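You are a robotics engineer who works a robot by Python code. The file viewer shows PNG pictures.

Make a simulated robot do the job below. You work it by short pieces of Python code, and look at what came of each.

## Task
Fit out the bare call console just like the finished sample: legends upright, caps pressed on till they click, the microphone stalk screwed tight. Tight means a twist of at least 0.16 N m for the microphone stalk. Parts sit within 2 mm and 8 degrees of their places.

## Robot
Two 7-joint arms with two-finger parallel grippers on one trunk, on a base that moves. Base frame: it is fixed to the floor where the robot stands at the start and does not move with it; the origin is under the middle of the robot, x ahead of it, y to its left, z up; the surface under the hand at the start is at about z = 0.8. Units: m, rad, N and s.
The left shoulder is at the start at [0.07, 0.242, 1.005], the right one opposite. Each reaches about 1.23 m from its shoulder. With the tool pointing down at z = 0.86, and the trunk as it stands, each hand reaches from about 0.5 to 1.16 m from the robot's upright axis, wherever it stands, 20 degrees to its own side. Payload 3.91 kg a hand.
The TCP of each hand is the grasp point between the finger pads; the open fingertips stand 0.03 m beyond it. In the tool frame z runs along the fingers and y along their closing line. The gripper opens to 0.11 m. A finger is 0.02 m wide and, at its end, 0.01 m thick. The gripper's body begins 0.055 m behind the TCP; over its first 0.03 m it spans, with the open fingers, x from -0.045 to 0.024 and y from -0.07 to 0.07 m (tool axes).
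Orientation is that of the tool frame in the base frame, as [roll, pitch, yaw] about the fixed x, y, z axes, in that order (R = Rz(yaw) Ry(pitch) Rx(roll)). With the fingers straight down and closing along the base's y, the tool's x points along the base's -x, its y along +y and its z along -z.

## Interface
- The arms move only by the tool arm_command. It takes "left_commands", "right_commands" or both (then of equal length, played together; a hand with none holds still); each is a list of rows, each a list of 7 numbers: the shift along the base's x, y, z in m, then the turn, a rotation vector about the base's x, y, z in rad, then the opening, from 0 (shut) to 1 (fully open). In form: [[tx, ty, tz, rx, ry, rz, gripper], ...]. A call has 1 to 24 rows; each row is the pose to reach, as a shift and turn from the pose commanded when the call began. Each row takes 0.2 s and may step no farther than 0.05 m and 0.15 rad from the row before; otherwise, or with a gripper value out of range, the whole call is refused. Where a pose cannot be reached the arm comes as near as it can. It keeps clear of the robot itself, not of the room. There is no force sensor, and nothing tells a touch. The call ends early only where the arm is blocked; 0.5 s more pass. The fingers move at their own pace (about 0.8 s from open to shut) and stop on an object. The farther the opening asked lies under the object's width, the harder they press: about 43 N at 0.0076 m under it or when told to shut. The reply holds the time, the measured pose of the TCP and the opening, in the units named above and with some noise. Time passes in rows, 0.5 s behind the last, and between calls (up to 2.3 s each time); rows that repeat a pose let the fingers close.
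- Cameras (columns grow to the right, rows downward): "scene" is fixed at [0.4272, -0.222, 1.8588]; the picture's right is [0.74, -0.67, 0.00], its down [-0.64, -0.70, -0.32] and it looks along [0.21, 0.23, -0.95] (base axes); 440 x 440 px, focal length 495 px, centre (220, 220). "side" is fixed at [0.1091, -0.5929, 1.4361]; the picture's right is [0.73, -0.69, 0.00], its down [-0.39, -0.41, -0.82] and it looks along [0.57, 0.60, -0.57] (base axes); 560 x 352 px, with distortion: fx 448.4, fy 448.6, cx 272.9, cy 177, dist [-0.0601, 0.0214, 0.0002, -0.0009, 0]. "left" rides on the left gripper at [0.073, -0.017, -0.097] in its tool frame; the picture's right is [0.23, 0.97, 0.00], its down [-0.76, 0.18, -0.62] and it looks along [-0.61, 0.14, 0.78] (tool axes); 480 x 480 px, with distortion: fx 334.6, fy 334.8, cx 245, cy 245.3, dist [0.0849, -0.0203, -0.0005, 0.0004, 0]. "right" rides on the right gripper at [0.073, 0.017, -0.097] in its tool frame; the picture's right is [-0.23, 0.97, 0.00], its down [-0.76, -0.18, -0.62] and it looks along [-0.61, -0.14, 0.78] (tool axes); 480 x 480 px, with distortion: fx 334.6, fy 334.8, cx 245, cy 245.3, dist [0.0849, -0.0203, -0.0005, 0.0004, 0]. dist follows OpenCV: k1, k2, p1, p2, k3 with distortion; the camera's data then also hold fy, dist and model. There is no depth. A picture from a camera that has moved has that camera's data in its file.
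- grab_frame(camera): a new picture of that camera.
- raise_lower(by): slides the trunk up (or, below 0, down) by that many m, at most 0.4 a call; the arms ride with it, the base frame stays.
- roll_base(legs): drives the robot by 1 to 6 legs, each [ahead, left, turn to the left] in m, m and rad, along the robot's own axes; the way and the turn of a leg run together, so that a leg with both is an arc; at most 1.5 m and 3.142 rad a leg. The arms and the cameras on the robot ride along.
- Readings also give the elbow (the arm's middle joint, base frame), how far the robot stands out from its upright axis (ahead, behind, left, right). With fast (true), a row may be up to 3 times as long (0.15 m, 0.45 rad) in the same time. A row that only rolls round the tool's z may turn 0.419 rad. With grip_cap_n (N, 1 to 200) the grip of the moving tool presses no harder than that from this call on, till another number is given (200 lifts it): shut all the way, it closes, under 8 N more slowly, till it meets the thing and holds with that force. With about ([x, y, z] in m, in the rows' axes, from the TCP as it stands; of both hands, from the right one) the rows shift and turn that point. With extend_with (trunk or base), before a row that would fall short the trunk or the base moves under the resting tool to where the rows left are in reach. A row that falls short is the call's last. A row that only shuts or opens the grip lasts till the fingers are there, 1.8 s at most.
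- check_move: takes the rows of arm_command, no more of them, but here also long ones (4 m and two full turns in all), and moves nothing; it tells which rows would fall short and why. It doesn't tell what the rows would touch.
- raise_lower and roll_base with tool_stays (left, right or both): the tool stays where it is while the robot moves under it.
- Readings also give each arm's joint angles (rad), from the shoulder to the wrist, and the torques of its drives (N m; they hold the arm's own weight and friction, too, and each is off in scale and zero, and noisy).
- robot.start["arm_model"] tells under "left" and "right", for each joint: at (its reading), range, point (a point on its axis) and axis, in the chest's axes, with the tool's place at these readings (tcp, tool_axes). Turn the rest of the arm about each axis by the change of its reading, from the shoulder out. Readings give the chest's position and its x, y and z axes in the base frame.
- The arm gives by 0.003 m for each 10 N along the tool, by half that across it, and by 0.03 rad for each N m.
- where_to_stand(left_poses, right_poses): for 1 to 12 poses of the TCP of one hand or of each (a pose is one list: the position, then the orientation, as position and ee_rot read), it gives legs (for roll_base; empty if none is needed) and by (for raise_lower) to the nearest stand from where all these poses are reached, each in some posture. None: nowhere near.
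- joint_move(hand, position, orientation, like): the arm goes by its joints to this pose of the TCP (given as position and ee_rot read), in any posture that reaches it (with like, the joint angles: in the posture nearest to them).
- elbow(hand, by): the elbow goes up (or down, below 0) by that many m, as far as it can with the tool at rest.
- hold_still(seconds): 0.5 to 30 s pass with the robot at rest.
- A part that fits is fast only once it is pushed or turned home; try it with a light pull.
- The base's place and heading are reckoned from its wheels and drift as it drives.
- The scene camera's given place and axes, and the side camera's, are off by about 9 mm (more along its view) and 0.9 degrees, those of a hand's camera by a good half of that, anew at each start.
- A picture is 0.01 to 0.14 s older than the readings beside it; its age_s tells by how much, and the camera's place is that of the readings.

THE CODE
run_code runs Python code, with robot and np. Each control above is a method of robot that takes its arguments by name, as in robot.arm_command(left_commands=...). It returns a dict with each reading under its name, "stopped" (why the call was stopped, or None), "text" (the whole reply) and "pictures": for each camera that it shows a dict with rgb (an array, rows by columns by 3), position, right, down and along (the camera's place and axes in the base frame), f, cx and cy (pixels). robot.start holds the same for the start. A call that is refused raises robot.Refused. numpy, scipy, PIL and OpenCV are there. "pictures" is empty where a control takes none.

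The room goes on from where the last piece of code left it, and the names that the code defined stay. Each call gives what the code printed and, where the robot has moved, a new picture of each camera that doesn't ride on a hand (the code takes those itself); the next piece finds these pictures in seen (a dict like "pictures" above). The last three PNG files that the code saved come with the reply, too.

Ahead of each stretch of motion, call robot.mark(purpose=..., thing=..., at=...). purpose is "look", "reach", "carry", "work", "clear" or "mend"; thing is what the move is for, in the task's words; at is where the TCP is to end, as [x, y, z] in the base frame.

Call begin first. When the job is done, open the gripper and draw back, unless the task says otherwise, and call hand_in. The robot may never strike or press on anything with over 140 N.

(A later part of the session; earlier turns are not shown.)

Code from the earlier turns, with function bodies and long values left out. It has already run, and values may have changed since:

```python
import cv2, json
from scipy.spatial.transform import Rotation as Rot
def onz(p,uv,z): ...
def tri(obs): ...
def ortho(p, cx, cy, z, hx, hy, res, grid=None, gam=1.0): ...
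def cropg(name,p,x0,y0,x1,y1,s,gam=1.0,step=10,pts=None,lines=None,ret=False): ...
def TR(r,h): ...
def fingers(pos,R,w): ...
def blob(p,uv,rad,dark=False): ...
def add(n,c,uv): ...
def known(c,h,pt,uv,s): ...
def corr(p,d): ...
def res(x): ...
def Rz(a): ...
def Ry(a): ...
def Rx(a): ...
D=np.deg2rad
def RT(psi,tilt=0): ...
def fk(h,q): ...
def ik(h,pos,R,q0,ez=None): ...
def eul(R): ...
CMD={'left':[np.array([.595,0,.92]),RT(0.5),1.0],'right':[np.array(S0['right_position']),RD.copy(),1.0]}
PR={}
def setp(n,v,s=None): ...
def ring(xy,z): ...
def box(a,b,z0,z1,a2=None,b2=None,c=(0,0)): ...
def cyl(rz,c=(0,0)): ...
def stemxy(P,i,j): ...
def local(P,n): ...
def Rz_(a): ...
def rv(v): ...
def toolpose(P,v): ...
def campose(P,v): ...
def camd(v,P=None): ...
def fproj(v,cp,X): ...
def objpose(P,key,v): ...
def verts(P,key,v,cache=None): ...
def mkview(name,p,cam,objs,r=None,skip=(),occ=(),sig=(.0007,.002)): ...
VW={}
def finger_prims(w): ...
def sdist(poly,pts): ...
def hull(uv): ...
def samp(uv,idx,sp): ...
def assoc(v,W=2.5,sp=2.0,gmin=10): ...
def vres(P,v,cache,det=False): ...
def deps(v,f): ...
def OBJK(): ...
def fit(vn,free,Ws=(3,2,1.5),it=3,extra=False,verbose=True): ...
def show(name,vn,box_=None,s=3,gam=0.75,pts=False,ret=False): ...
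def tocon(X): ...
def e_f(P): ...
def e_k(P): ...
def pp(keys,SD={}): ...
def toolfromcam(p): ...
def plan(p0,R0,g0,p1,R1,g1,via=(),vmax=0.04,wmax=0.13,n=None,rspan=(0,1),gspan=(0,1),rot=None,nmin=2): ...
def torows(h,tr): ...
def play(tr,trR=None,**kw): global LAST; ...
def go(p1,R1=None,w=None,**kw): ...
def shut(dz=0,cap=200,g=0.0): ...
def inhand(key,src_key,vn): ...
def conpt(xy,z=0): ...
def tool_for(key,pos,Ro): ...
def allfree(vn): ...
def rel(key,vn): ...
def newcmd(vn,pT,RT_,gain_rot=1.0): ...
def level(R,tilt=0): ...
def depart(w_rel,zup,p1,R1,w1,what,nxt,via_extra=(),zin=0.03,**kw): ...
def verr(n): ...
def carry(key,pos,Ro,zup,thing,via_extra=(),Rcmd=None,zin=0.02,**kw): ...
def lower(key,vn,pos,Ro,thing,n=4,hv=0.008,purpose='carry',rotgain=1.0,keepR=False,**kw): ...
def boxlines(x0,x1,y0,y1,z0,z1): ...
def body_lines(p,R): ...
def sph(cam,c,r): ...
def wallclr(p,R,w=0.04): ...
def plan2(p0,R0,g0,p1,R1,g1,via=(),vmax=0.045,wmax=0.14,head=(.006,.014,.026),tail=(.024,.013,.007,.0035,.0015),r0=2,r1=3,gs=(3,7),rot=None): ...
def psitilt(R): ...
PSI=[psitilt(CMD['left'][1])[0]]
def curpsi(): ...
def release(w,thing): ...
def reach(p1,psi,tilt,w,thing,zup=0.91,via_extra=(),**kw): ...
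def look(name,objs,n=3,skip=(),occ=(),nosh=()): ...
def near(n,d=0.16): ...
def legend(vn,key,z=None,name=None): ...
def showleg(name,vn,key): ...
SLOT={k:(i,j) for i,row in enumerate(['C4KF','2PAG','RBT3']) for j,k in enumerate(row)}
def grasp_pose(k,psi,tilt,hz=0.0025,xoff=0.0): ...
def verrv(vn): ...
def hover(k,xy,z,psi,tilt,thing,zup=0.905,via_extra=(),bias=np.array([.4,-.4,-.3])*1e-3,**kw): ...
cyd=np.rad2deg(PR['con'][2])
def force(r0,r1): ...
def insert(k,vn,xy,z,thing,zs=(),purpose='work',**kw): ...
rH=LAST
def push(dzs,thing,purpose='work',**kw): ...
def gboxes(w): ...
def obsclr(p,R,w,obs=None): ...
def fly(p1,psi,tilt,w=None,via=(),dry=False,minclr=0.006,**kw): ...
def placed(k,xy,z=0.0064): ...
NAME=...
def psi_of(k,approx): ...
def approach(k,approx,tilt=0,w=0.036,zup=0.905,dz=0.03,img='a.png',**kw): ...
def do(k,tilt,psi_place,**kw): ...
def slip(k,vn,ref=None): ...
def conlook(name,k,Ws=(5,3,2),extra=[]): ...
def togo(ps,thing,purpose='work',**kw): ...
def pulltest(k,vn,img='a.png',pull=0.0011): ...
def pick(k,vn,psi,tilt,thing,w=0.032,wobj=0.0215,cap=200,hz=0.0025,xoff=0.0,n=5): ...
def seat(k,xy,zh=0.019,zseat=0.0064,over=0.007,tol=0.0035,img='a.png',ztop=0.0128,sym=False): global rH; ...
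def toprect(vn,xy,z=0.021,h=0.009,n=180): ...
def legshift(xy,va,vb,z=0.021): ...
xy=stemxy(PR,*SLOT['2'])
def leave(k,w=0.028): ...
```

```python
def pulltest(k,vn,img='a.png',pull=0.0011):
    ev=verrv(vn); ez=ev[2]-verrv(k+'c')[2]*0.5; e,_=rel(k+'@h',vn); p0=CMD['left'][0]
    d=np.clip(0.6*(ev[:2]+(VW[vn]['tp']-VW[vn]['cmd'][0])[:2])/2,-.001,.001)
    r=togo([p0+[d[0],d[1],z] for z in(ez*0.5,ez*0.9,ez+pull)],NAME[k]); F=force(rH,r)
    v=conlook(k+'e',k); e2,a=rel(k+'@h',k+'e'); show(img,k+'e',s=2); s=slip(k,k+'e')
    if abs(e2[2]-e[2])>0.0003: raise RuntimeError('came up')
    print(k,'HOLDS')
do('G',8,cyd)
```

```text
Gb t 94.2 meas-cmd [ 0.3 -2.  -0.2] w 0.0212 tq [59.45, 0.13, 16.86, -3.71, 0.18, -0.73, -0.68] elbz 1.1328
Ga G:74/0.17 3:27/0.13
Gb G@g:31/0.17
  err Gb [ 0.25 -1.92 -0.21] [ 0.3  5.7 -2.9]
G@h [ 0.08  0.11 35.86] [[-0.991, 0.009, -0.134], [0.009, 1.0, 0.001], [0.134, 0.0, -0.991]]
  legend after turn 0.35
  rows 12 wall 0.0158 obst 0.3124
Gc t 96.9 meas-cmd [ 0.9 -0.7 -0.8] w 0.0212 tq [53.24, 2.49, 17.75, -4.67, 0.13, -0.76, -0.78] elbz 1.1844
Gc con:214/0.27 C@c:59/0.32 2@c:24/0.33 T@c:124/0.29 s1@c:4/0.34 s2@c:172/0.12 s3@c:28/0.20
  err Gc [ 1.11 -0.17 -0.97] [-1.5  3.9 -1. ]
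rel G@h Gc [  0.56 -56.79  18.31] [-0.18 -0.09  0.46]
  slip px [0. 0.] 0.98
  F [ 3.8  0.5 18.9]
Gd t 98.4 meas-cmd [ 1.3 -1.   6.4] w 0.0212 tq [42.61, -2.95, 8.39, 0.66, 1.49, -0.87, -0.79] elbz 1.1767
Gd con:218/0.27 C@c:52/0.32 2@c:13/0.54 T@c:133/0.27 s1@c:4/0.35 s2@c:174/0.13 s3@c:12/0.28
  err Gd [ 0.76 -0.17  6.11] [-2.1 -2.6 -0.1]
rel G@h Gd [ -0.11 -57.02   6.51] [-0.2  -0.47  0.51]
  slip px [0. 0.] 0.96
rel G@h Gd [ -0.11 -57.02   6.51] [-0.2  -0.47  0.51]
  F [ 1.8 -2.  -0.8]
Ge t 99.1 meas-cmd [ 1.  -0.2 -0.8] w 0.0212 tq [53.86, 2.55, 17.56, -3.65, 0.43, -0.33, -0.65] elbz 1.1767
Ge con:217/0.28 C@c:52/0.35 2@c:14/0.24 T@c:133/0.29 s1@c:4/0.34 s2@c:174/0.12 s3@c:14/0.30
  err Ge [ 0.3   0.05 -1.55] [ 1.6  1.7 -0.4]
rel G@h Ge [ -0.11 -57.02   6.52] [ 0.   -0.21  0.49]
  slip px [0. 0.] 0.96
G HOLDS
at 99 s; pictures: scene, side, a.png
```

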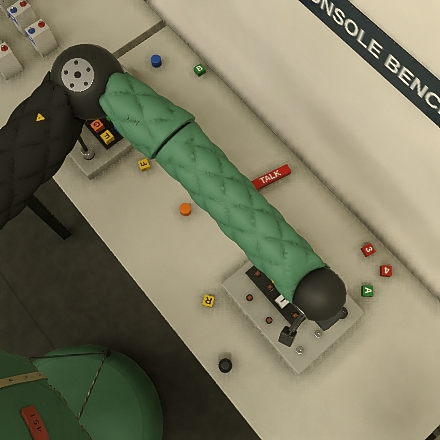

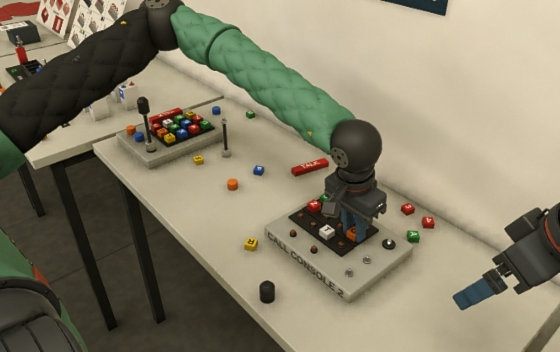

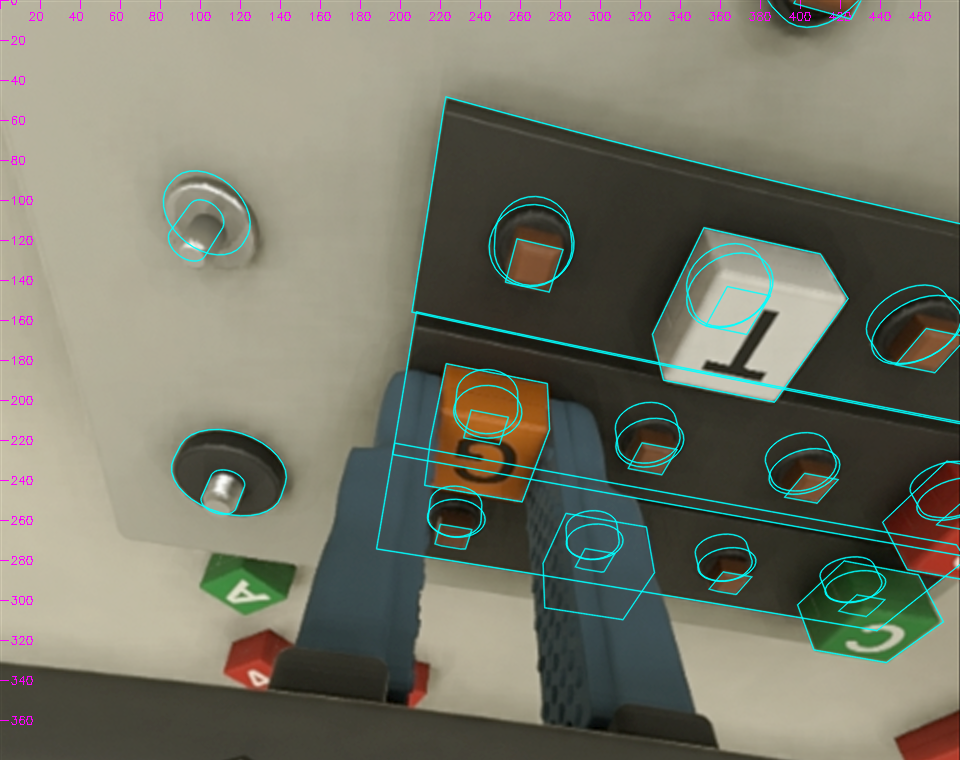

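```python
for k,ap in[('3',-17),('B',-7),('4',41),('4',-49),('A',42),('TALK',164),('TALK',74)]:
    print(k,ap,[(t,round(wallclr(*grasp_pose(k,psi_of(k,ap),t))*1e3)) for t in(-25,-20,-15,0,10,15,20,25,30)])
leave('G'); approach('3',-17,tilt=20,zup=0.903)
```

```text
3 -17 [(-25, -98), (-20, -80), (-15, -62), (0, -19), (10, -4), (15, 4), (20, 12), (25, 20), (30, 24)]
B -7 [(-25, -115), (-20, -97), (-15, -79), (0, -26), (10, -11), (15, -3), (20, 6), (25, 12), (30, 13)]
4 41 [(-25, -75), (-20, -67), (-15, -58), (0, -30), (10, -19), (15, -13), (20, -7), (25, -1), (30, 5)]
4 -49 [(-25, -74), (-20, -66), (-15, -58), (0, -31), (10, -20), (15, -14), (20, -8), (25, -2), (30, 4)]
A 42 [(-25, -12), (-20, -4), (-15, 4), (0, 31), (10, 42), (15, 47), (20, 53), (25, 59), (30, 65)]
TALK 164 [(-25, 35), (-20, 22), (-15, 10), (0, -23), (10, -47), (15, -59), (20, -69), (25, -78), (30, -86)]
TALK 74 [(-25, 5), (-20, 8), (-15, 10), (0, 19), (10, 22), (15, 24), (20, 26), (25, 28), (30, 30)]
Gz t 99.9 meas-cmd [ 0.4  0.2 -0.1] w 0.0281 tq [53.67, 1.54, 16.66, -4.89, 0.2, -0.72, -0.65] elbz 1.1767
Gz con:226/0.31 C@c:52/0.36 2@c:17/0.55 T@c:130/0.31 s1@c:4/0.35 s2@c:175/0.13 s3@c:13/0.36
  err Gz [-0.12  0.48 -0.5 ] [ 2.3  2.6 -0.3]
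  legend shift mm Ge Gz [0.1 0. ] 0.97
  grasp clr 0.012 0.3926
  rows 11 wall 0.012 obst 0.3924
3a t 102.4 meas-cmd [ 0.7  0.5 -0.7] w 0.0361 tq [59.62, 2.11, 17.21, -5.39, -0.12, -0.94, -0.66] elbz 1.1382
3a 3:94/0.28 4:94/0.16 A:54/0.21
  err 3a [-0.91  1.5  -0.5 ] [4.3 1.  0.9]
  moved [0.1 0.3 0.6]
at 102 s; pictures: scene, side, a.png
```

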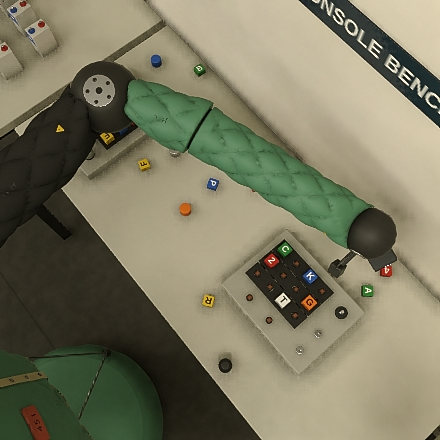

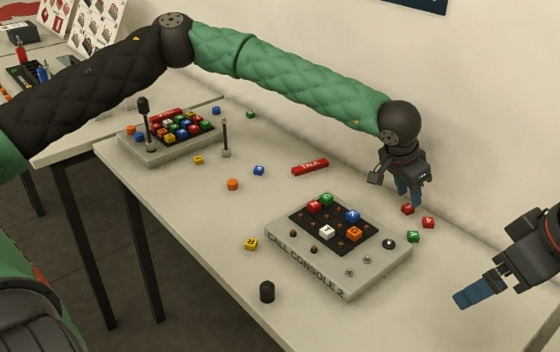

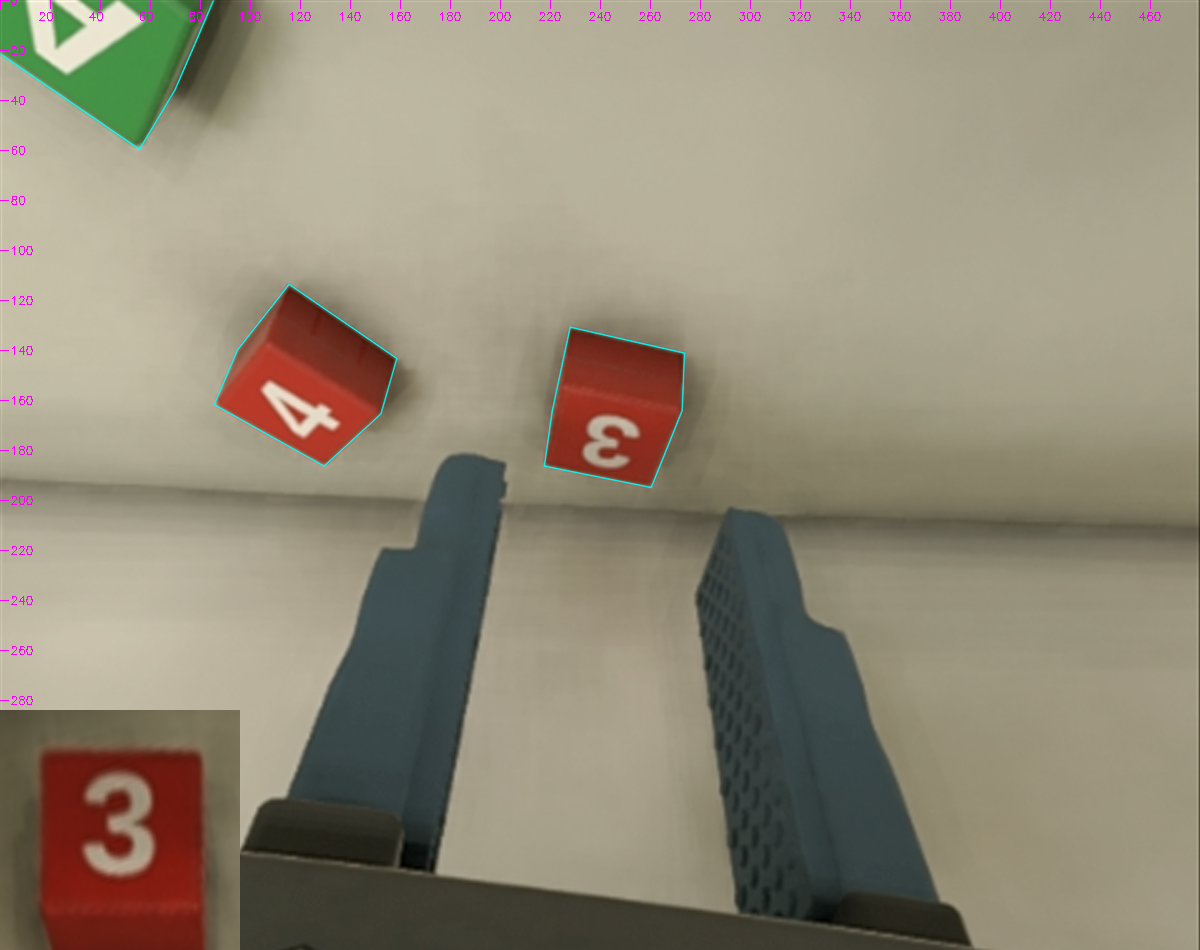

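```python
def do(k,tilt,psi_place,hz=0.0025,**kw):
    psi=psi_of(k,curpsi()[0]); pick(k,k+'a',psi,tilt,NAME[k],hz=hz)
    turn=(np.rad2deg(PR[k+'@g'][2])+psi_place-psi-cyd+180)%360-180; print('  legend after turn',round(turn,2)); assert abs(turn)<4
    xy=stemxy(PR,*SLOT[k]); hover(k,xy,0.019,psi_place,tilt,NAME[k],**kw); seat(k,xy)
do('3',20,cyd,hz=0.002)
```

```text
3b t 104.1 meas-cmd [0.8 1.2 0. ] w 0.0211 tq [59.33, 1.19, 17.72, -3.95, 0.17, -0.73, -0.69] elbz 1.1215
3a 3:94/0.34 4:94/0.20 A:55/0.12
3b 3@g:44/0.12 4:105/0.11 A:64/0.29
  err 3b [-0.63  1.53  0.13] [ 2.2 -1.5  1. ]
3@h [ 1.07  0.09 38.01] [[-0.939, -0.003, -0.343], [-0.004, 1.0, 0.003], [0.343, 0.004, -0.939]]
  legend after turn -0.18
  rows 13 wall 0.0112 obst 0.3889
3c t 107.0 meas-cmd [-1.8 -0.4 -0.4] w 0.0213 tq [50.98, 3.06, 16.01, -5.2, -0.14, -0.62, -0.75] elbz 1.2173
3c con:185/0.23 C@c:35/0.39 K@c:10/0.14 2@c:35/0.23 T@c:62/0.72 G@c:19/0.99 s2@c:153/0.16 s3@c:12/0.07
  err 3c [-1.39 -0.08 -0.2 ] [ 0.8  1.8 -5.5]
rel 3@h 3c [-39.87 -56.82  19.07] [-0.11  0.15 -0.55]
  slip px [0. 0.] 0.98
  F [-0.3 -2.  17.3]
3d t 108.4 meas-cmd [-0.5 -0.5  7. ] w 0.0213 tq [40.79, 1.55, 7.19, -1.65, 1.08, -0.42, -0.72] elbz 1.207
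3d con:174/0.25 C@c:37/0.42 K@c:10/0.23 2@c:39/0.41 T@c:60/0.83 G@c:33/1.00 s2@c:145/0.24 s3@c:8/0.12
  err 3d [-1.02 -0.03  6.48] [-2.6 -2.4 -6.1]
rel 3@h 3d [-37.47 -57.05   6.14] [-0.29 -0.1  -0.59]
  slip px [0. 0.] 0.95
rel 3@h 3d [-37.47 -57.05   6.14] [-0.29 -0.1  -0.59]
  F [ 3.2 -2.1 -2.7]
3e t 109.3 meas-cmd [ 0.3 -0.5 -0.4] w 0.0213 tq [51.47, 3.83, 17.23, -3.6, 0.32, -0.33, -0.67] elbz 1.2128
3e con:173/0.25 C@c:37/0.40 K@c:11/0.19 2@c:42/0.35 T@c:60/0.81 G@c:34/1.02 s2@c:145/0.25 s3@c:9/0.14
  err 3e [-0.43  0.07 -1.14] [-1.1  1.4 -5.8]
rel 3@h 3e [-37.48 -57.05   6.15] [-0.22  0.12 -0.57]
  slip px [0. 0.] 0.95
3 HOLDS
at 109 s; pictures: scene, side, a.png
```

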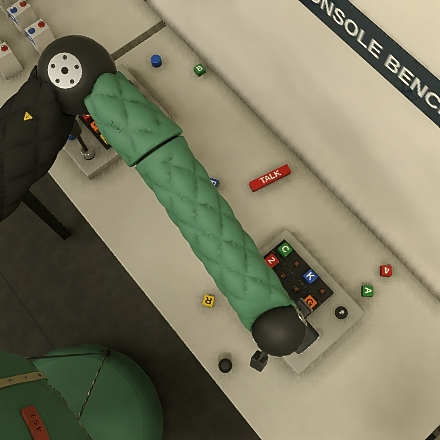

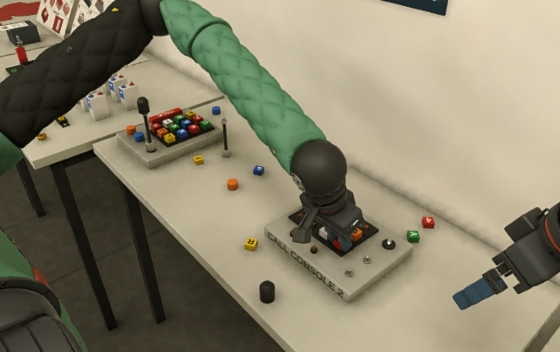

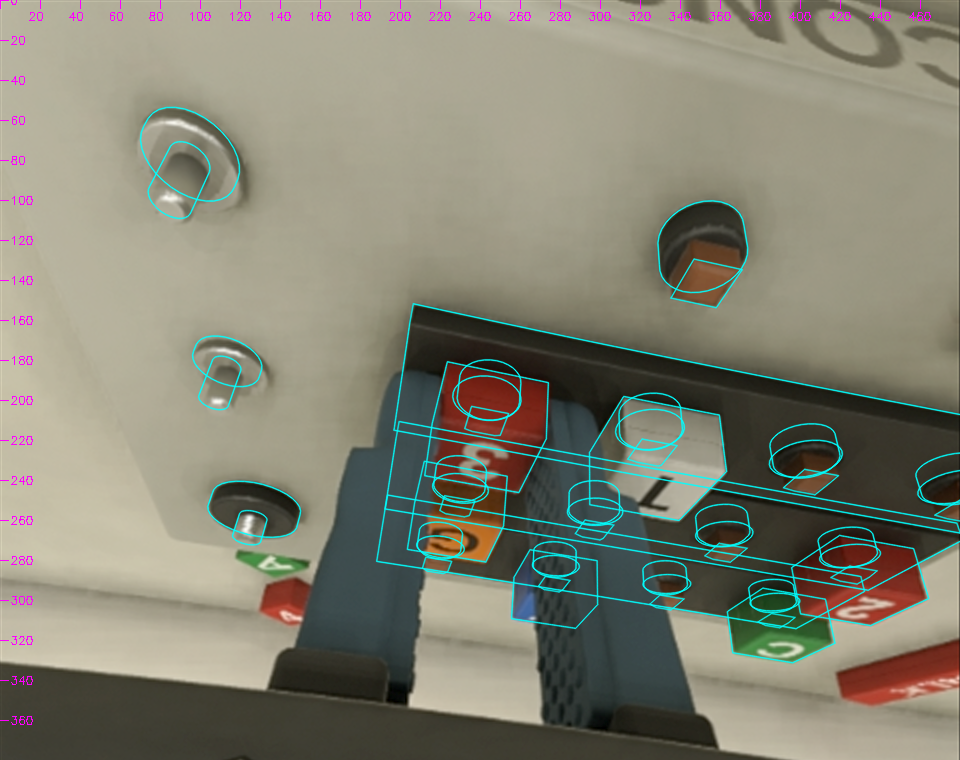

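```python
leave('3')
psi=psi_of('B',-7); pT,R=grasp_pose('B',psi,25,0.002); p0=CMD['left'][0]
tr=fly(pT+[0,0,.03],psi,25,0.036,via=[[p0[0],p0[1],.905],[.84,.17,.91],[pT[0],pT[1],.905]],dry=True)
print(robot.check_move(left_commands=torows('left',tr))['text'])
q0=np.array(LAST['left_joint angles'])
qB,e=ik('left',pT+[-.008,0,.008],R,q0,1.14); print(qB.round(2),e,fk('left',qB)[2][[3,5]].round(3))
q1=q0.copy(); q1[6]+=4.4
q,e=ik('left',conpt(stemxy(PR,2,1),0.04),RT(cyd+270,25),q1,1.2); print(q.round(2),e)
```

```text
3z t 110.0 meas-cmd [-0.1 -0.4 -0.2] w 0.0279 tq [50.18, 3.75, 16.47, -4.18, 0.01, -0.56, -0.64] elbz 1.2133
3z con:165/0.27 C@c:25/0.47 K@c:15/0.24 2@c:34/0.30 T@c:49/0.84 G@c:41/1.00 s2@c:146/0.23 s3@c:8/0.06
  err 3z [-0.95  0.21 -1.05] [ 0.3  2.1 -5.8]
  legend shift mm 3e 3z [0. 0.] 0.98
  rows 22 wall 0.012 obst 0.0285
every row is in reach
[ 2.01  0.9  -2.17  1.7  -1.61  0.94 -2.47] 0.0001333117014873302 [[0.406 0.646 1.14 ]
 [0.801 0.366 1.014]]
[ 1.98  0.35 -1.96  1.94 -1.18  0.8   2.91] 6.348515834008915e-05
at 110 s; pictures: scene, side
```

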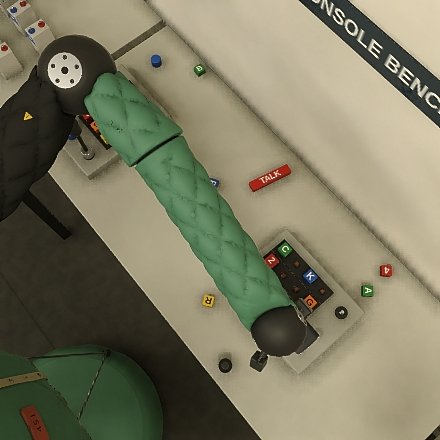

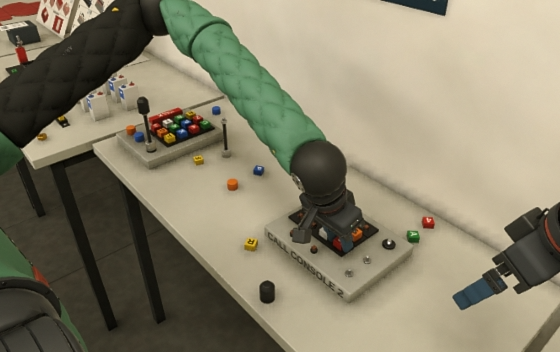

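```python
approach('B',-7,tilt=25,zup=0.905,via_extra=[[.84,.17,.91]]); print(LAST['text'])
```

```text
grasp clr 0.0122 0.1032
  rows 22 wall 0.0122 obst 0.0285
Ba t 114.9 meas-cmd [ 0.2 -0.3  0.3] w 0.0361 tq [49.35, -11.08, 19.24, -2.93, 0.04, -1.15, -0.69] elbz 1.1088
Ba B:73/0.14
  err Ba [ 0.22 -0.32  0.96] [ 5.9  5.8 -0.7]
  moved [ 1.5 -0.7  2.4]
t: 114.9
left_position: [0.8891, 0.3534, 0.8643]
left_ee_rot: [3.137, 0.431, 2.999]
left_grip_width: 0.0361
left_joint angles: [1.92, 0.939, -1.984, 1.696, -1.648, 1.058, -2.494]
left_joint torques: [49.35, -11.08, 19.24, -2.93, 0.04, -1.15, -0.69]
left_elbow: [0.4019, 0.6578, 1.1088]
right_position: [0.5793, -0.5177, 1.0227]
right_ee_rot: [3.138, 0.438, -1.781]
right_grip_width: 0.1099
right_joint angles: [-0.143, 1.644, 0.478, 1.99, 2.114, -1.555, -0.848]
right_joint torques: [18.21, 54.97, 13.75, -4.1, 0.4, 0.03, -0.23]
right_elbow: [0.1086, -0.7817, 1.0572]
left joints allow a turn about the tool's z of: [0.349, -5.411]
trunk travel left (down, up): [-0.45, 0.49]
robot x, y, heading: [0.002, 0.0026, 0.004]
stands out: [0.914, 0.27, 0.752, 0.865]
chest position: [0.0077, -0.0008, 1.0068]
chest axes: [[1.0, 0.0, -0.0074], [0.0, 1.0, 0.0013], [0.0074, -0.0013, 1.0]]
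at 115 s; pictures: scene, side, a.png
```

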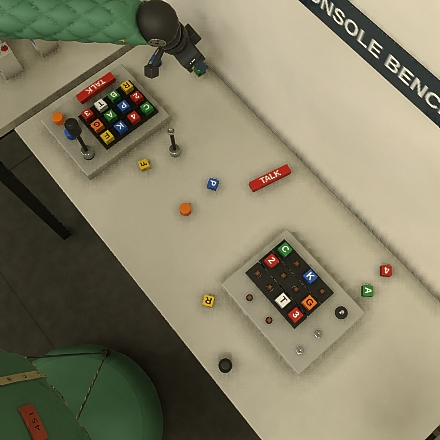

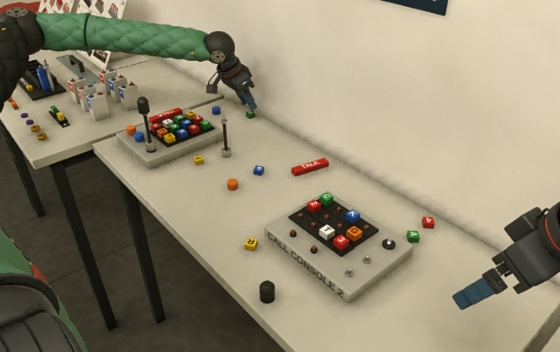

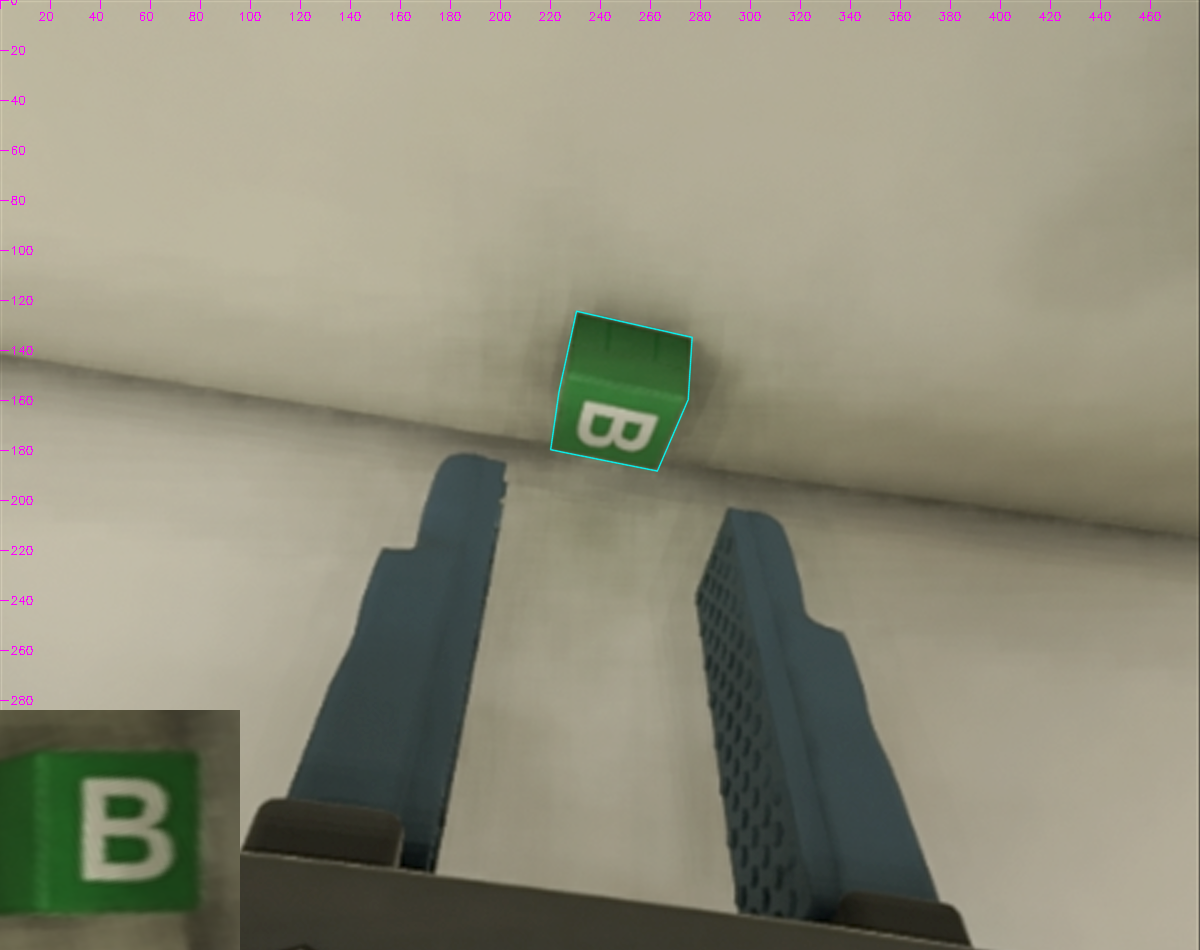

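```python
def fly(p1,psi,tilt,w=None,via=(),dry=False,minclr=0.006,**kw):
    p0,R0,g0=CMD['left']; ps0,t0=curpsi(); ak={k:kw.pop(k) for k in['grip_cap_n','fast'] if k in kw}
    ew=Rot.from_matrix(RT(ps0,t0).T@R0).as_rotvec()
    tv=lambda ps,t: Rz(D(ps))@np.array([0,-D(t),0]); a,b=tv(ps0,t0),tv(psi,tilt)
    rot=lambda u: rv(a+(b-a)*u)@RT(ps0+(psi-ps0)*u)@rv(ew*(1-u))
    tr=plan2(p0,R0,g0,np.array(p1,float),RT(psi,tilt),g0 if w is None else w/0.11,via=via,rot=rot,**kw)
    full=[(p0,R0,g0)]+tr; mid=[((a_[0]+b_[0])/2,Rot.from_matrix([a_[1],b_[1]]).mean().as_matrix(),b_[2]) for a_,b_ in zip(full[:-1],full[1:])]
    wc=min(wallclr(p,R) for p,R,g in tr+mid); oc=min(obsclr(p,R,max(g*0.11,0.03)) for p,R,g in tr+mid); print('  rows',len(tr),'wall',round(wc,4),'obst',round(oc,4))
    if dry: return tr
    assert wc>0.004 and oc>minclr
    r=play(tr,**ak); PSI[0]=psi; return r
def torows(h,tr):
    p0,R0,_=CMD[h]; return [[*map(float,p-p0),*map(float,Rot.from_matrix(R@R0.T).as_rotvec()),float(np.clip(g,0,1))] for p,R,g in tr]
k='B'; psi=psi_of(k,curpsi()[0]); pick(k,'Ba',psi,25,NAME[k],hz=0.002)
turn=(np.rad2deg(PR[k+'@g'][2])+cyd+270-psi-cyd+180)%360-180; print('legend after turn',turn)
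xy=stemxy(PR,*SLOT[k]); VB=[[.82,.14,.925],[.69,-.02,.92]]
tr=hover(k,xy,0.019,cyd+270,25,NAME[k],zup=0.915,via_extra=VB,dry=True,wmax=0.33)
for p,R,g in tr: print(p.round(3),np.round(psitilt(R)),round(wallclr(p,R),3),round(obsclr(p,R,.03),3))
print(robot.check_move(left_commands=torows('left',tr))['text'])
show('a.png','Bb',(150,120,350,300),5)
```

```text
Bb t 116.6 meas-cmd [ 1.  -0.6  0.9] w 0.0208 tq [49.72, -10.86, 18.59, -2.77, 0.03, -0.94, -0.66] elbz 1.1048
Ba B:72/0.21
Bb B@g:47/0.21
  err Bb [ 1.02 -0.6   0.59] [2.4 1.9 4.6]
B@h [3.51e+00 2.00e-02 3.78e+01] [[-0.01, 0.907, -0.421], [1.0, 0.012, 0.002], [0.007, -0.421, -0.907]]
legend after turn -0.4127492491360272
  rows 22 wall 0.0057 obst 0.0645
[0.89  0.354 0.839] [-8. 25.] 0.011 0.103
[0.89  0.354 0.853] [-8. 25.] 0.011 0.104
[0.889 0.352 0.879] [-3. 24.] 0.014 0.096
[0.883 0.331 0.909] [12. 21.] 0.008 0.076
[0.871 0.295 0.917] [30. 15.] 0.006 0.069
[0.859 0.258 0.919] [49.  7.] 0.01 0.09
[0.846 0.221 0.921] [68. -2.] 0.021 0.067
[0.834 0.184 0.923] [ 87. -10.] 0.039 0.064
[0.818 0.149 0.924] [-256.  -15.] 0.048 0.077
[0.798 0.115 0.924] [-239.  -18.] 0.051 0.092
[0.775 0.084 0.923] [-222.  -18.] 0.053 0.098
[0.75  0.054 0.922] [-206.  -15.] 0.065 0.108
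[0.726 0.024 0.921] [-188.  -10.] 0.088 0.132
[ 0.703 -0.008  0.92 ] [-169.   -2.] 0.112 0.158
[ 0.682 -0.041  0.919] [-150.    7.] 0.14 0.173
[ 0.665 -0.076  0.918] [-131.   15.] 0.174 0.179
[ 0.649 -0.111  0.914] [-114.   21.] 0.189 0.204
[ 0.64  -0.131  0.906] [-99.  24.] 0.198 0.224
[ 0.637 -0.137  0.895] [-93.  25.] 0.202 0.226
[ 0.637 -0.137  0.888] [-93.  25.] 0.202 0.225
[ 0.637 -0.137  0.885] [-93.  25.] 0.202 0.224
[ 0.637 -0.137  0.883] [-93.  25.] 0.202 0.224
left hand would fall short: row 13, 14, 15, 16, 17, 18, 19, 20, 21, 22 (row 13: joint 7 at its end (1 is at the shoulder); short by 0.012 m and 1.902 rad; another posture of the arm reaches the last pose; with extend_with the robot looks for a place from which the rows are in reach)
at 117 s; pictures: scene, side, a.png
```

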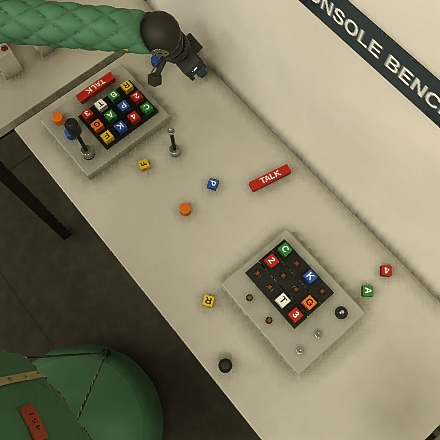

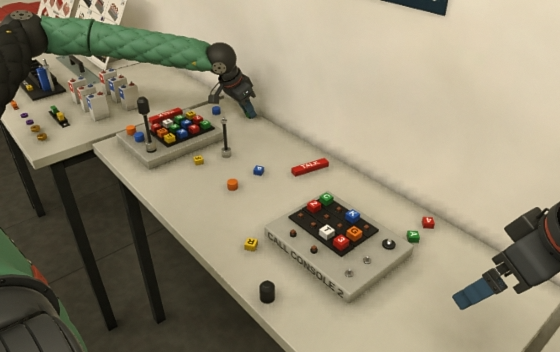

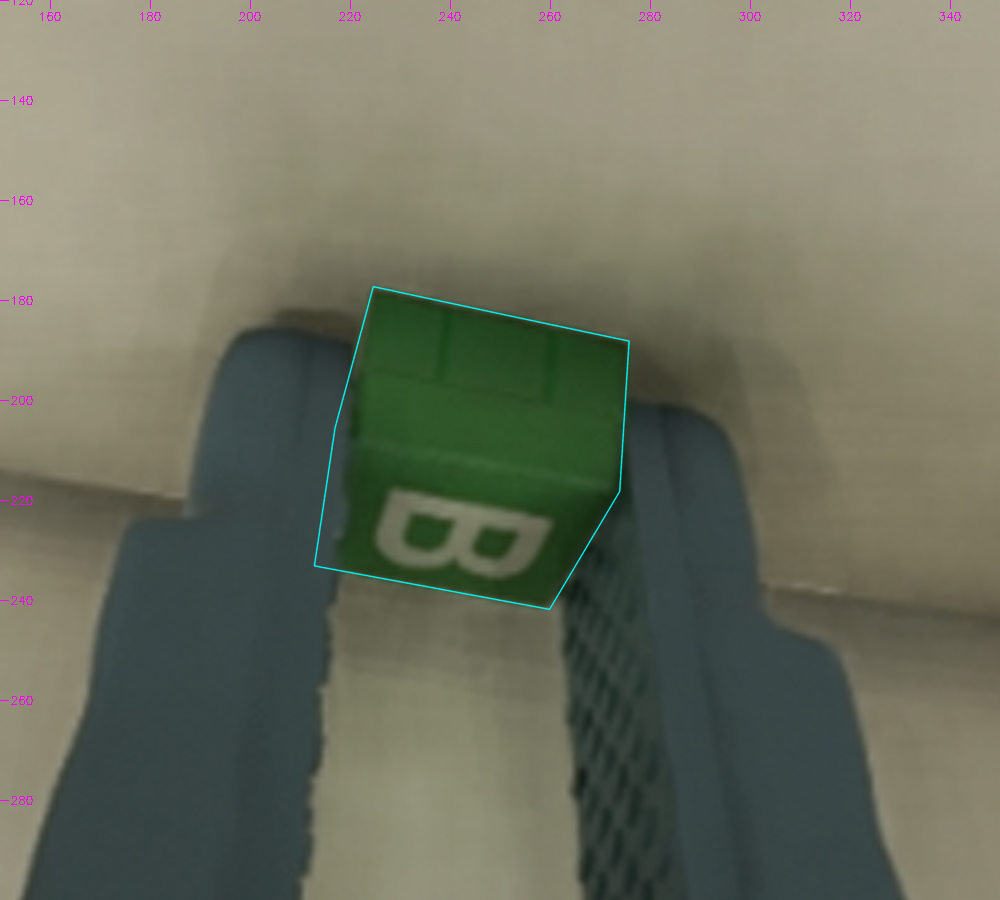

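```python
def torows(h,tr):
    p0,R0,_=CMD[h]; rows=[]; prev=np.zeros(3)
    for p,R,g in tr:
        w=Rot.from_matrix(R@R0.T).as_rotvec(); n=np.linalg.norm(w)
        if n>1e-6:
            w2=w*(1-2*np.pi/n)
            if np.linalg.norm(w2-prev)<np.linalg.norm(w-prev): w=w2
        prev=w; rows.append([*map(float,p-p0),*map(float,w),float(np.clip(g,0,1))])
    return rows
VB=[[.84,.29,.925],[.80,.12,.925],[.69,-.02,.92]]
tr=hover(k,xy,0.019,cyd+270,25,NAME[k],zup=0.912,via_extra=VB,dry=True,wmax=0.31,r0=3)
rows=np.array(torows('left',tr)); print(np.linalg.norm(np.diff(rows[:,3:6],axis=0),axis=1).round(2))
print([round(wallclr(p,R),3) for p,R,g in tr])
print(robot.check_move(left_commands=rows.tolist())['text'])
```

```text
rows 24 wall 0.0106 obst 0.0534
[0.   0.   0.1  0.27 0.3  0.3  0.3  0.3  0.3  0.3  0.3  0.3  0.3  0.31
 0.32 0.33 0.36 0.4  0.44 0.19 0.   0.   0.  ]
[np.float64(0.011), np.float64(0.011), np.float64(0.012), np.float64(0.023), np.float64(0.031), np.float64(0.033), np.float64(0.036), np.float64(0.042), np.float64(0.054), np.float64(0.063), np.float64(0.067), np.float64(0.06), np.float64(0.064), np.float64(0.078), np.float64(0.1), np.float64(0.12), np.float64(0.147), np.float64(0.179), np.float64(0.188), np.float64(0.198), np.float64(0.202), np.float64(0.202), np.float64(0.202), np.float64(0.202)]
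every row is in reach
at 117 s; pictures: scene, side
```

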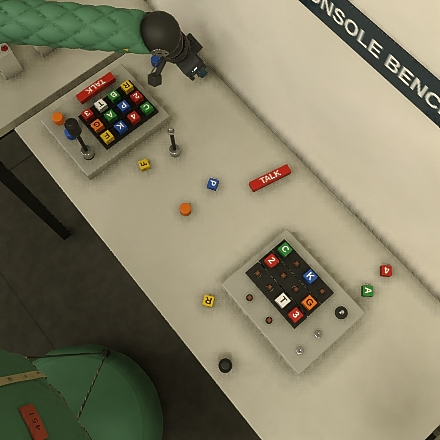

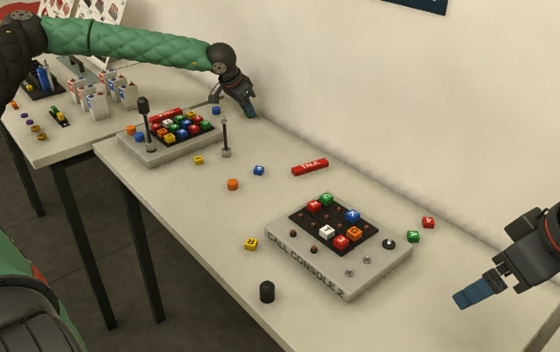

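```python
hover(k,xy,0.022,cyd+270,25,NAME[k],zup=0.912,via_extra=VB,wmax=0.31,r0=3,fast=True); print(LAST['text'])
seat(k,xy,zh=0.022)
```

```text
rows 24 wall 0.0106 obst 0.0535
t: 121.7
left_position: [0.6354, -0.1362, 0.8876]
left_ee_rot: [-3.141, 0.435, 1.512]
left_grip_width: 0.0208
left_joint angles: [2.175, 0.314, -2.129, 1.969, -0.951, 0.656, 2.775]
left_joint torques: [50.6, -1.02, 14.58, -5.57, 0.37, -1.17, -0.68]
left_elbow: [0.5113, 0.3786, 1.2861]
right_position: [0.5792, -0.518, 1.0226]
right_ee_rot: [3.138, 0.438, -1.781]
right_grip_width: 0.1099
right_joint angles: [-0.145, 1.651, 0.48, 1.993, 2.117, -1.552, -0.845]
right_joint torques: [18.98, 54.83, 13.89, -4.04, 0.37, 0.13, -0.18]
right_elbow: [0.1084, -0.7801, 1.0603]
left joints allow a turn about the tool's z of: [5.934, -1.222]
trunk travel left (down, up): [-0.45, 0.49]
robot x, y, heading: [0.002, 0.0026, 0.004]
stands out: [0.701, 0.27, 0.461, 0.868]
chest position: [0.0082, -0.005, 1.0058]
chest axes: [[1.0, -0.0001, -0.0075], [0.0001, 1.0, 0.0042], [0.0075, -0.0042, 1.0]]
Bc t 121.7 meas-cmd [-1.5  0.8  0.8] w 0.0208 tq [50.6, -1.02, 14.58, -5.57, 0.37, -1.17, -0.68] elbz 1.2861
Bc con:168/0.34 C@c:34/0.71 K@c:33/0.87 2@c:66/0.48 T@c:4/0.47 G@c:7/0.09 3@c:15/0.84 s1@c:9/0.24 s2@c:124/0.21 s3@c:63/0.64
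  err Bc [ 0.16  2.66 -0.24] [-0.6  2.1 -2. ]
rel B@h Bc [-38.52  22.01  22.07] [-0.17  0.24 -0.79]
  slip px [ 0.  -0.2] 0.82
  F [-6.7 -4.5 19.1]
Bd t 123.2 meas-cmd [-1.1 -0.   7.1] w 0.0208 tq [40.75, -0.77, 2.31, -5.28, -0.82, 0.85, -0.62] elbz 1.2774
Bd con:172/0.38 C@c:33/1.20 K@c:32/0.59 2@c:81/0.54 T@c:23/1.17 G@c:10/0.15 3@c:14/0.83 s1@c:2/0.34 s2@c:120/0.18 s3@c:77/0.86
  err Bd [0.23 2.   6.28] [-6.6  2.5 -4.6]
rel B@h Bd [-37.93  18.13   6.  ] [-0.52  0.24 -0.94]
  slip px [ 0.  -0.2] 0.88
rel B@h Bd [-37.93  18.13   6.  ] [-0.52  0.24 -0.94]
  F [-5.1 -4.7 -1.3]
Be t 124.0 meas-cmd [-1. -0.  0.] w 0.0208 tq [51.97, 2.58, 12.64, -8.87, -0.47, -0.68, -0.64] elbz 1.2806
Be con:168/0.37 C@c:34/1.13 K@c:32/0.61 2@c:81/0.53 T@c:25/1.28 G@c:10/0.12 3@c:14/0.69 s1@c:1/0.38 s2@c:121/0.17 s3@c:73/0.83
  err Be [ 0.59  1.29 -1.19] [-3.   5.4 -4.7]
rel B@h Be [-37.94  18.13   5.99] [-0.32  0.42 -0.95]
  slip px [ 0.  -0.2] 0.88
B HOLDS
at 124 s; pictures: scene, side, a.png
```

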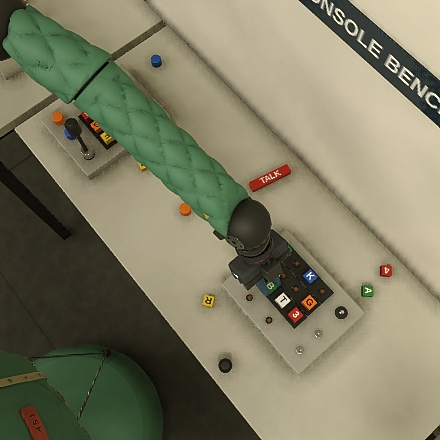

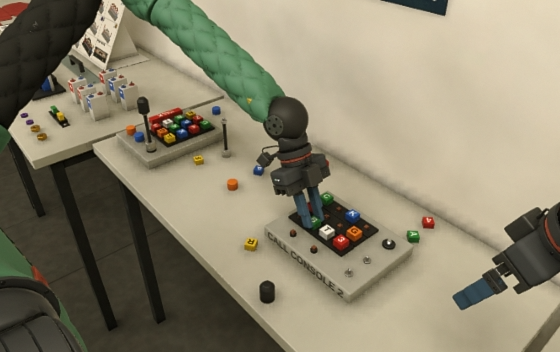

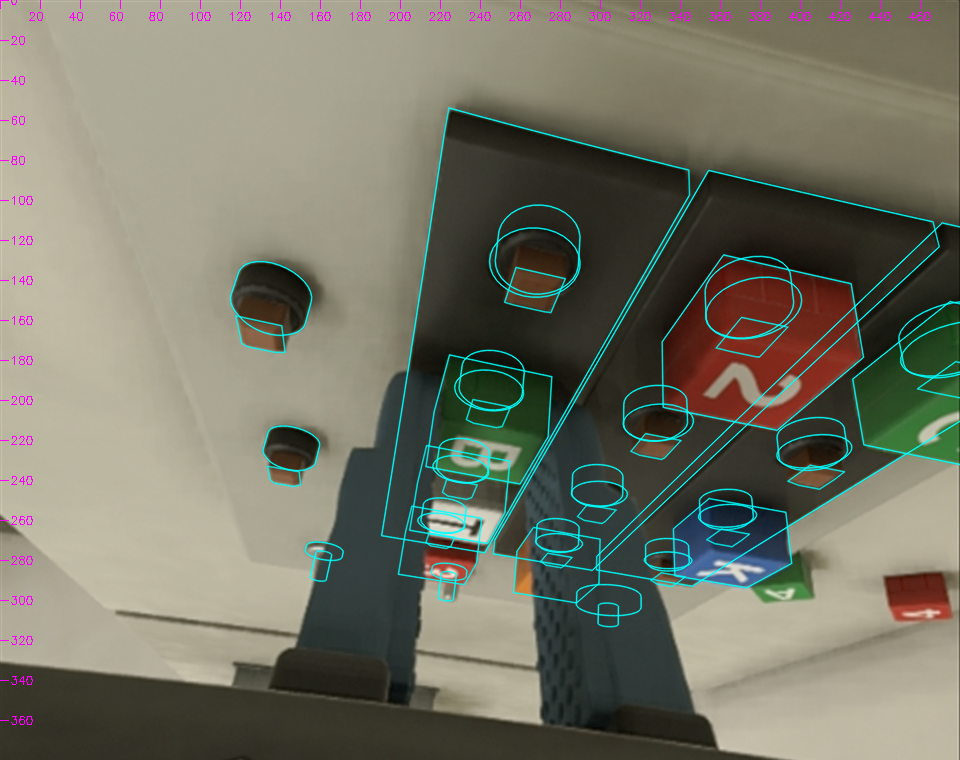

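```python
leave('B'); approach('F',250,tilt=0,zup=0.905)
```

```text
Bz t 125.0 meas-cmd [-0.1  0.9  0.6] w 0.0278 tq [50.56, -0.71, 14.25, -5.9, 0.35, -1.03, -0.64] elbz 1.2781
Bz con:145/0.39 C@c:32/1.02 K@c:26/0.76 2@c:74/0.60 T@c:15/0.41 G@c:19/0.23 3@c:21/2.13 s1@c:4/0.06 s2@c:115/0.20 s3@c:89/0.78
  err Bz [ 1.59  2.93 -1.06] [-3.   5.9 -4.8]
  legend shift mm Be Bz [ 0.  -0.2] 0.97
  grasp clr 0.2215 0.0108
  rows 16 wall 0.2017 obst 0.0148
Fa t 128.5 meas-cmd [-0.5 -1.3  0.1] w 0.0357 tq [42.37, -15.98, 15.77, -2.36, 0.17, -0.63, -0.78] elbz 1.1811
Fa F:66/0.37 ko:33/0.12
  err Fa [-0.02 -0.4  -0.04] [ 3.2 -0.7  0.2]
  moved [-0.1 -0.2 17.4]
at 129 s; pictures: scene, side, a.png
```

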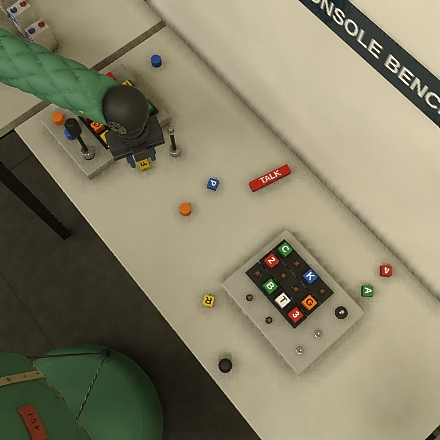

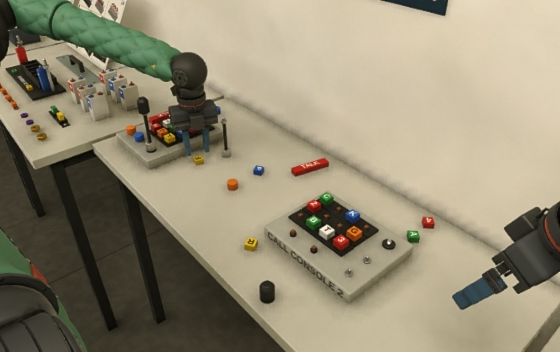

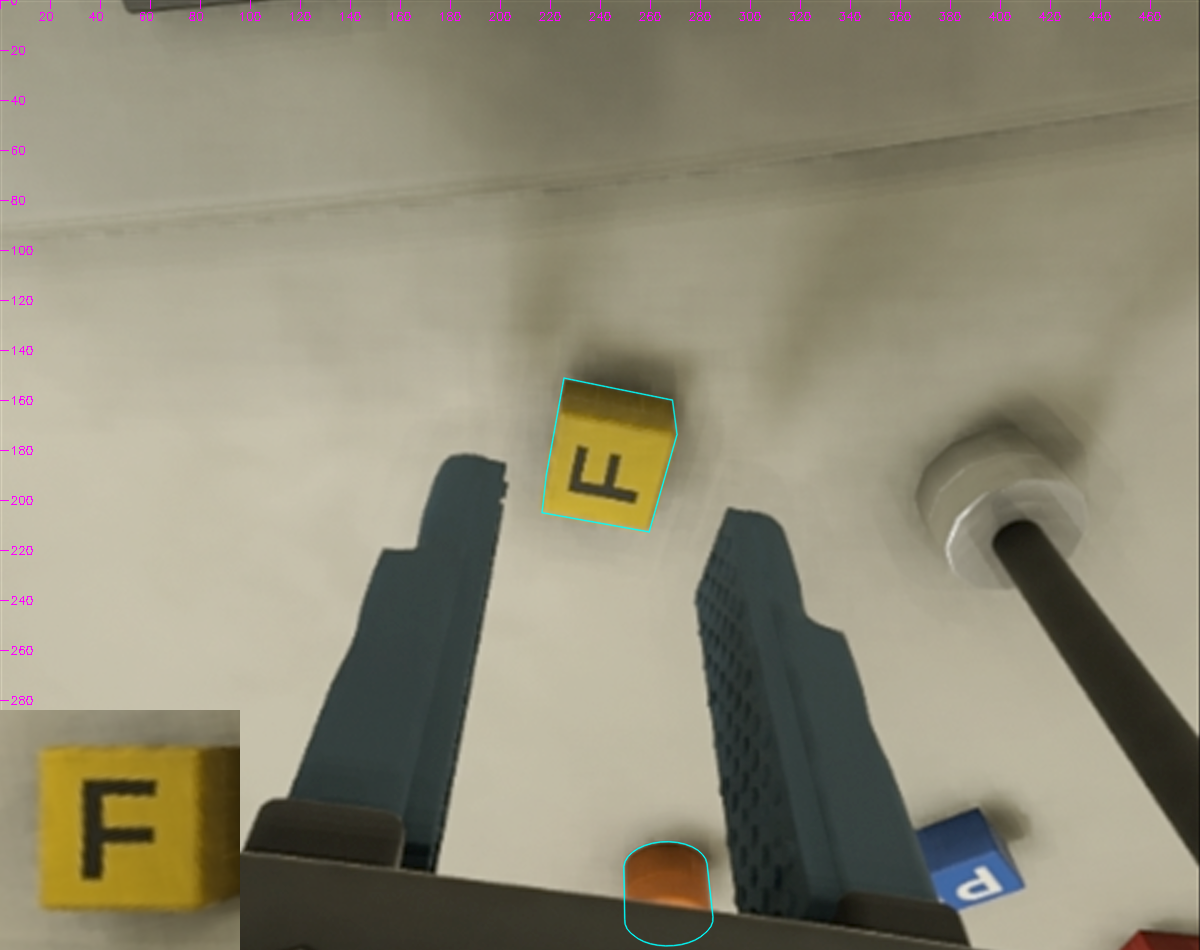

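```python
do('F',0,cyd+90,zup=0.91,via_extra=[[0.635,0.12,0.91]],r0=4,wmax=0.19,fast=True)
```

```text
Fb t 130.5 meas-cmd [ 0.3 -0.1  0.1] w 0.0209 tq [42.64, -14.11, 15.81, -2.84, 0.34, -0.59, -0.68] elbz 1.1661
Fa F:63/0.49 ko:33/0.14
Fb F@g:18/0.17
  err Fb [ 0.31 -0.1   0.04] [2.1 1.4 1.3]
F@h [-1.67 -0.2  35.05] [[0.004, -1.0, 0.001], [-1.0, -0.004, -0.002], [0.002, -0.001, -1.0]]
  legend after turn -0.15
  rows 24 wall 0.1185 obst 0.011
Fc t 135.6 meas-cmd [-1.3 -0.2 -0.8] w 0.0209 tq [56.31, 2.1, 17.77, -2.63, 0.3, -0.63, -0.65] elbz 1.1332
Fc con:200/0.24 C@c:4/0.13 K@c:25/0.62 2@c:3/0.95 T@c:52/0.39 G@c:53/0.47 3@c:48/0.35 B@c:6/0.84 s1@c:40/0.16 s2@c:61/0.11 s3@c:48/0.38
  err Fc [-0.07 -0.89 -0.68] [-1.3  0.3 -3.6]
rel F@h Fc [ 37.55 -57.56  18.62] [ 0.01  0.13 -0.43]
  slip px [0. 0.] 0.95
  F [-4.2  0.9 15.3]
Fd t 137.0 meas-cmd [-0.8 -0.7  6.5] w 0.0209 tq [47.54, 0.84, 9.74, -2.71, -0.76, -0.76, -0.72] elbz 1.1286
Fd con:210/0.27 K@c:29/0.70 T@c:59/0.38 G@c:59/0.53 3@c:52/0.35 B@c:7/0.68 s1@c:42/0.17 s2@c:62/0.12 s3@c:50/0.36
  err Fd [-0.09 -1.06  6.19] [-2.6  1.1 -3.6]
rel F@h Fd [ 37.97 -57.21   6.27] [-0.07  0.17 -0.43]
  slip px [0. 0.] 0.95
rel F@h Fd [ 37.97 -57.21   6.27] [-0.07  0.17 -0.43]
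  F [ 2.6  1.2 -2.1]
Fe t 137.9 meas-cmd [-0.6 -0.2 -1.1] w 0.0209 tq [57.84, -0.11, 19.11, -1.87, 0.95, -0.79, -0.76] elbz 1.1269
Fe con:208/0.27 K@c:30/0.73 2@c:1/3.36 T@c:57/0.42 G@c:59/0.52 3@c:52/0.36 B@c:8/0.74 s1@c:42/0.14 s2@c:62/0.11 s3@c:50/0.34
  err Fe [ 0.09 -0.58 -1.37] [-1.3 -0.8 -2.9]
rel F@h Fe [ 37.95 -57.22   6.34] [ 0.01  0.07 -0.39]
  slip px [0. 0.] 0.95
F HOLDS
at 138 s; pictures: scene, side, a.png
```

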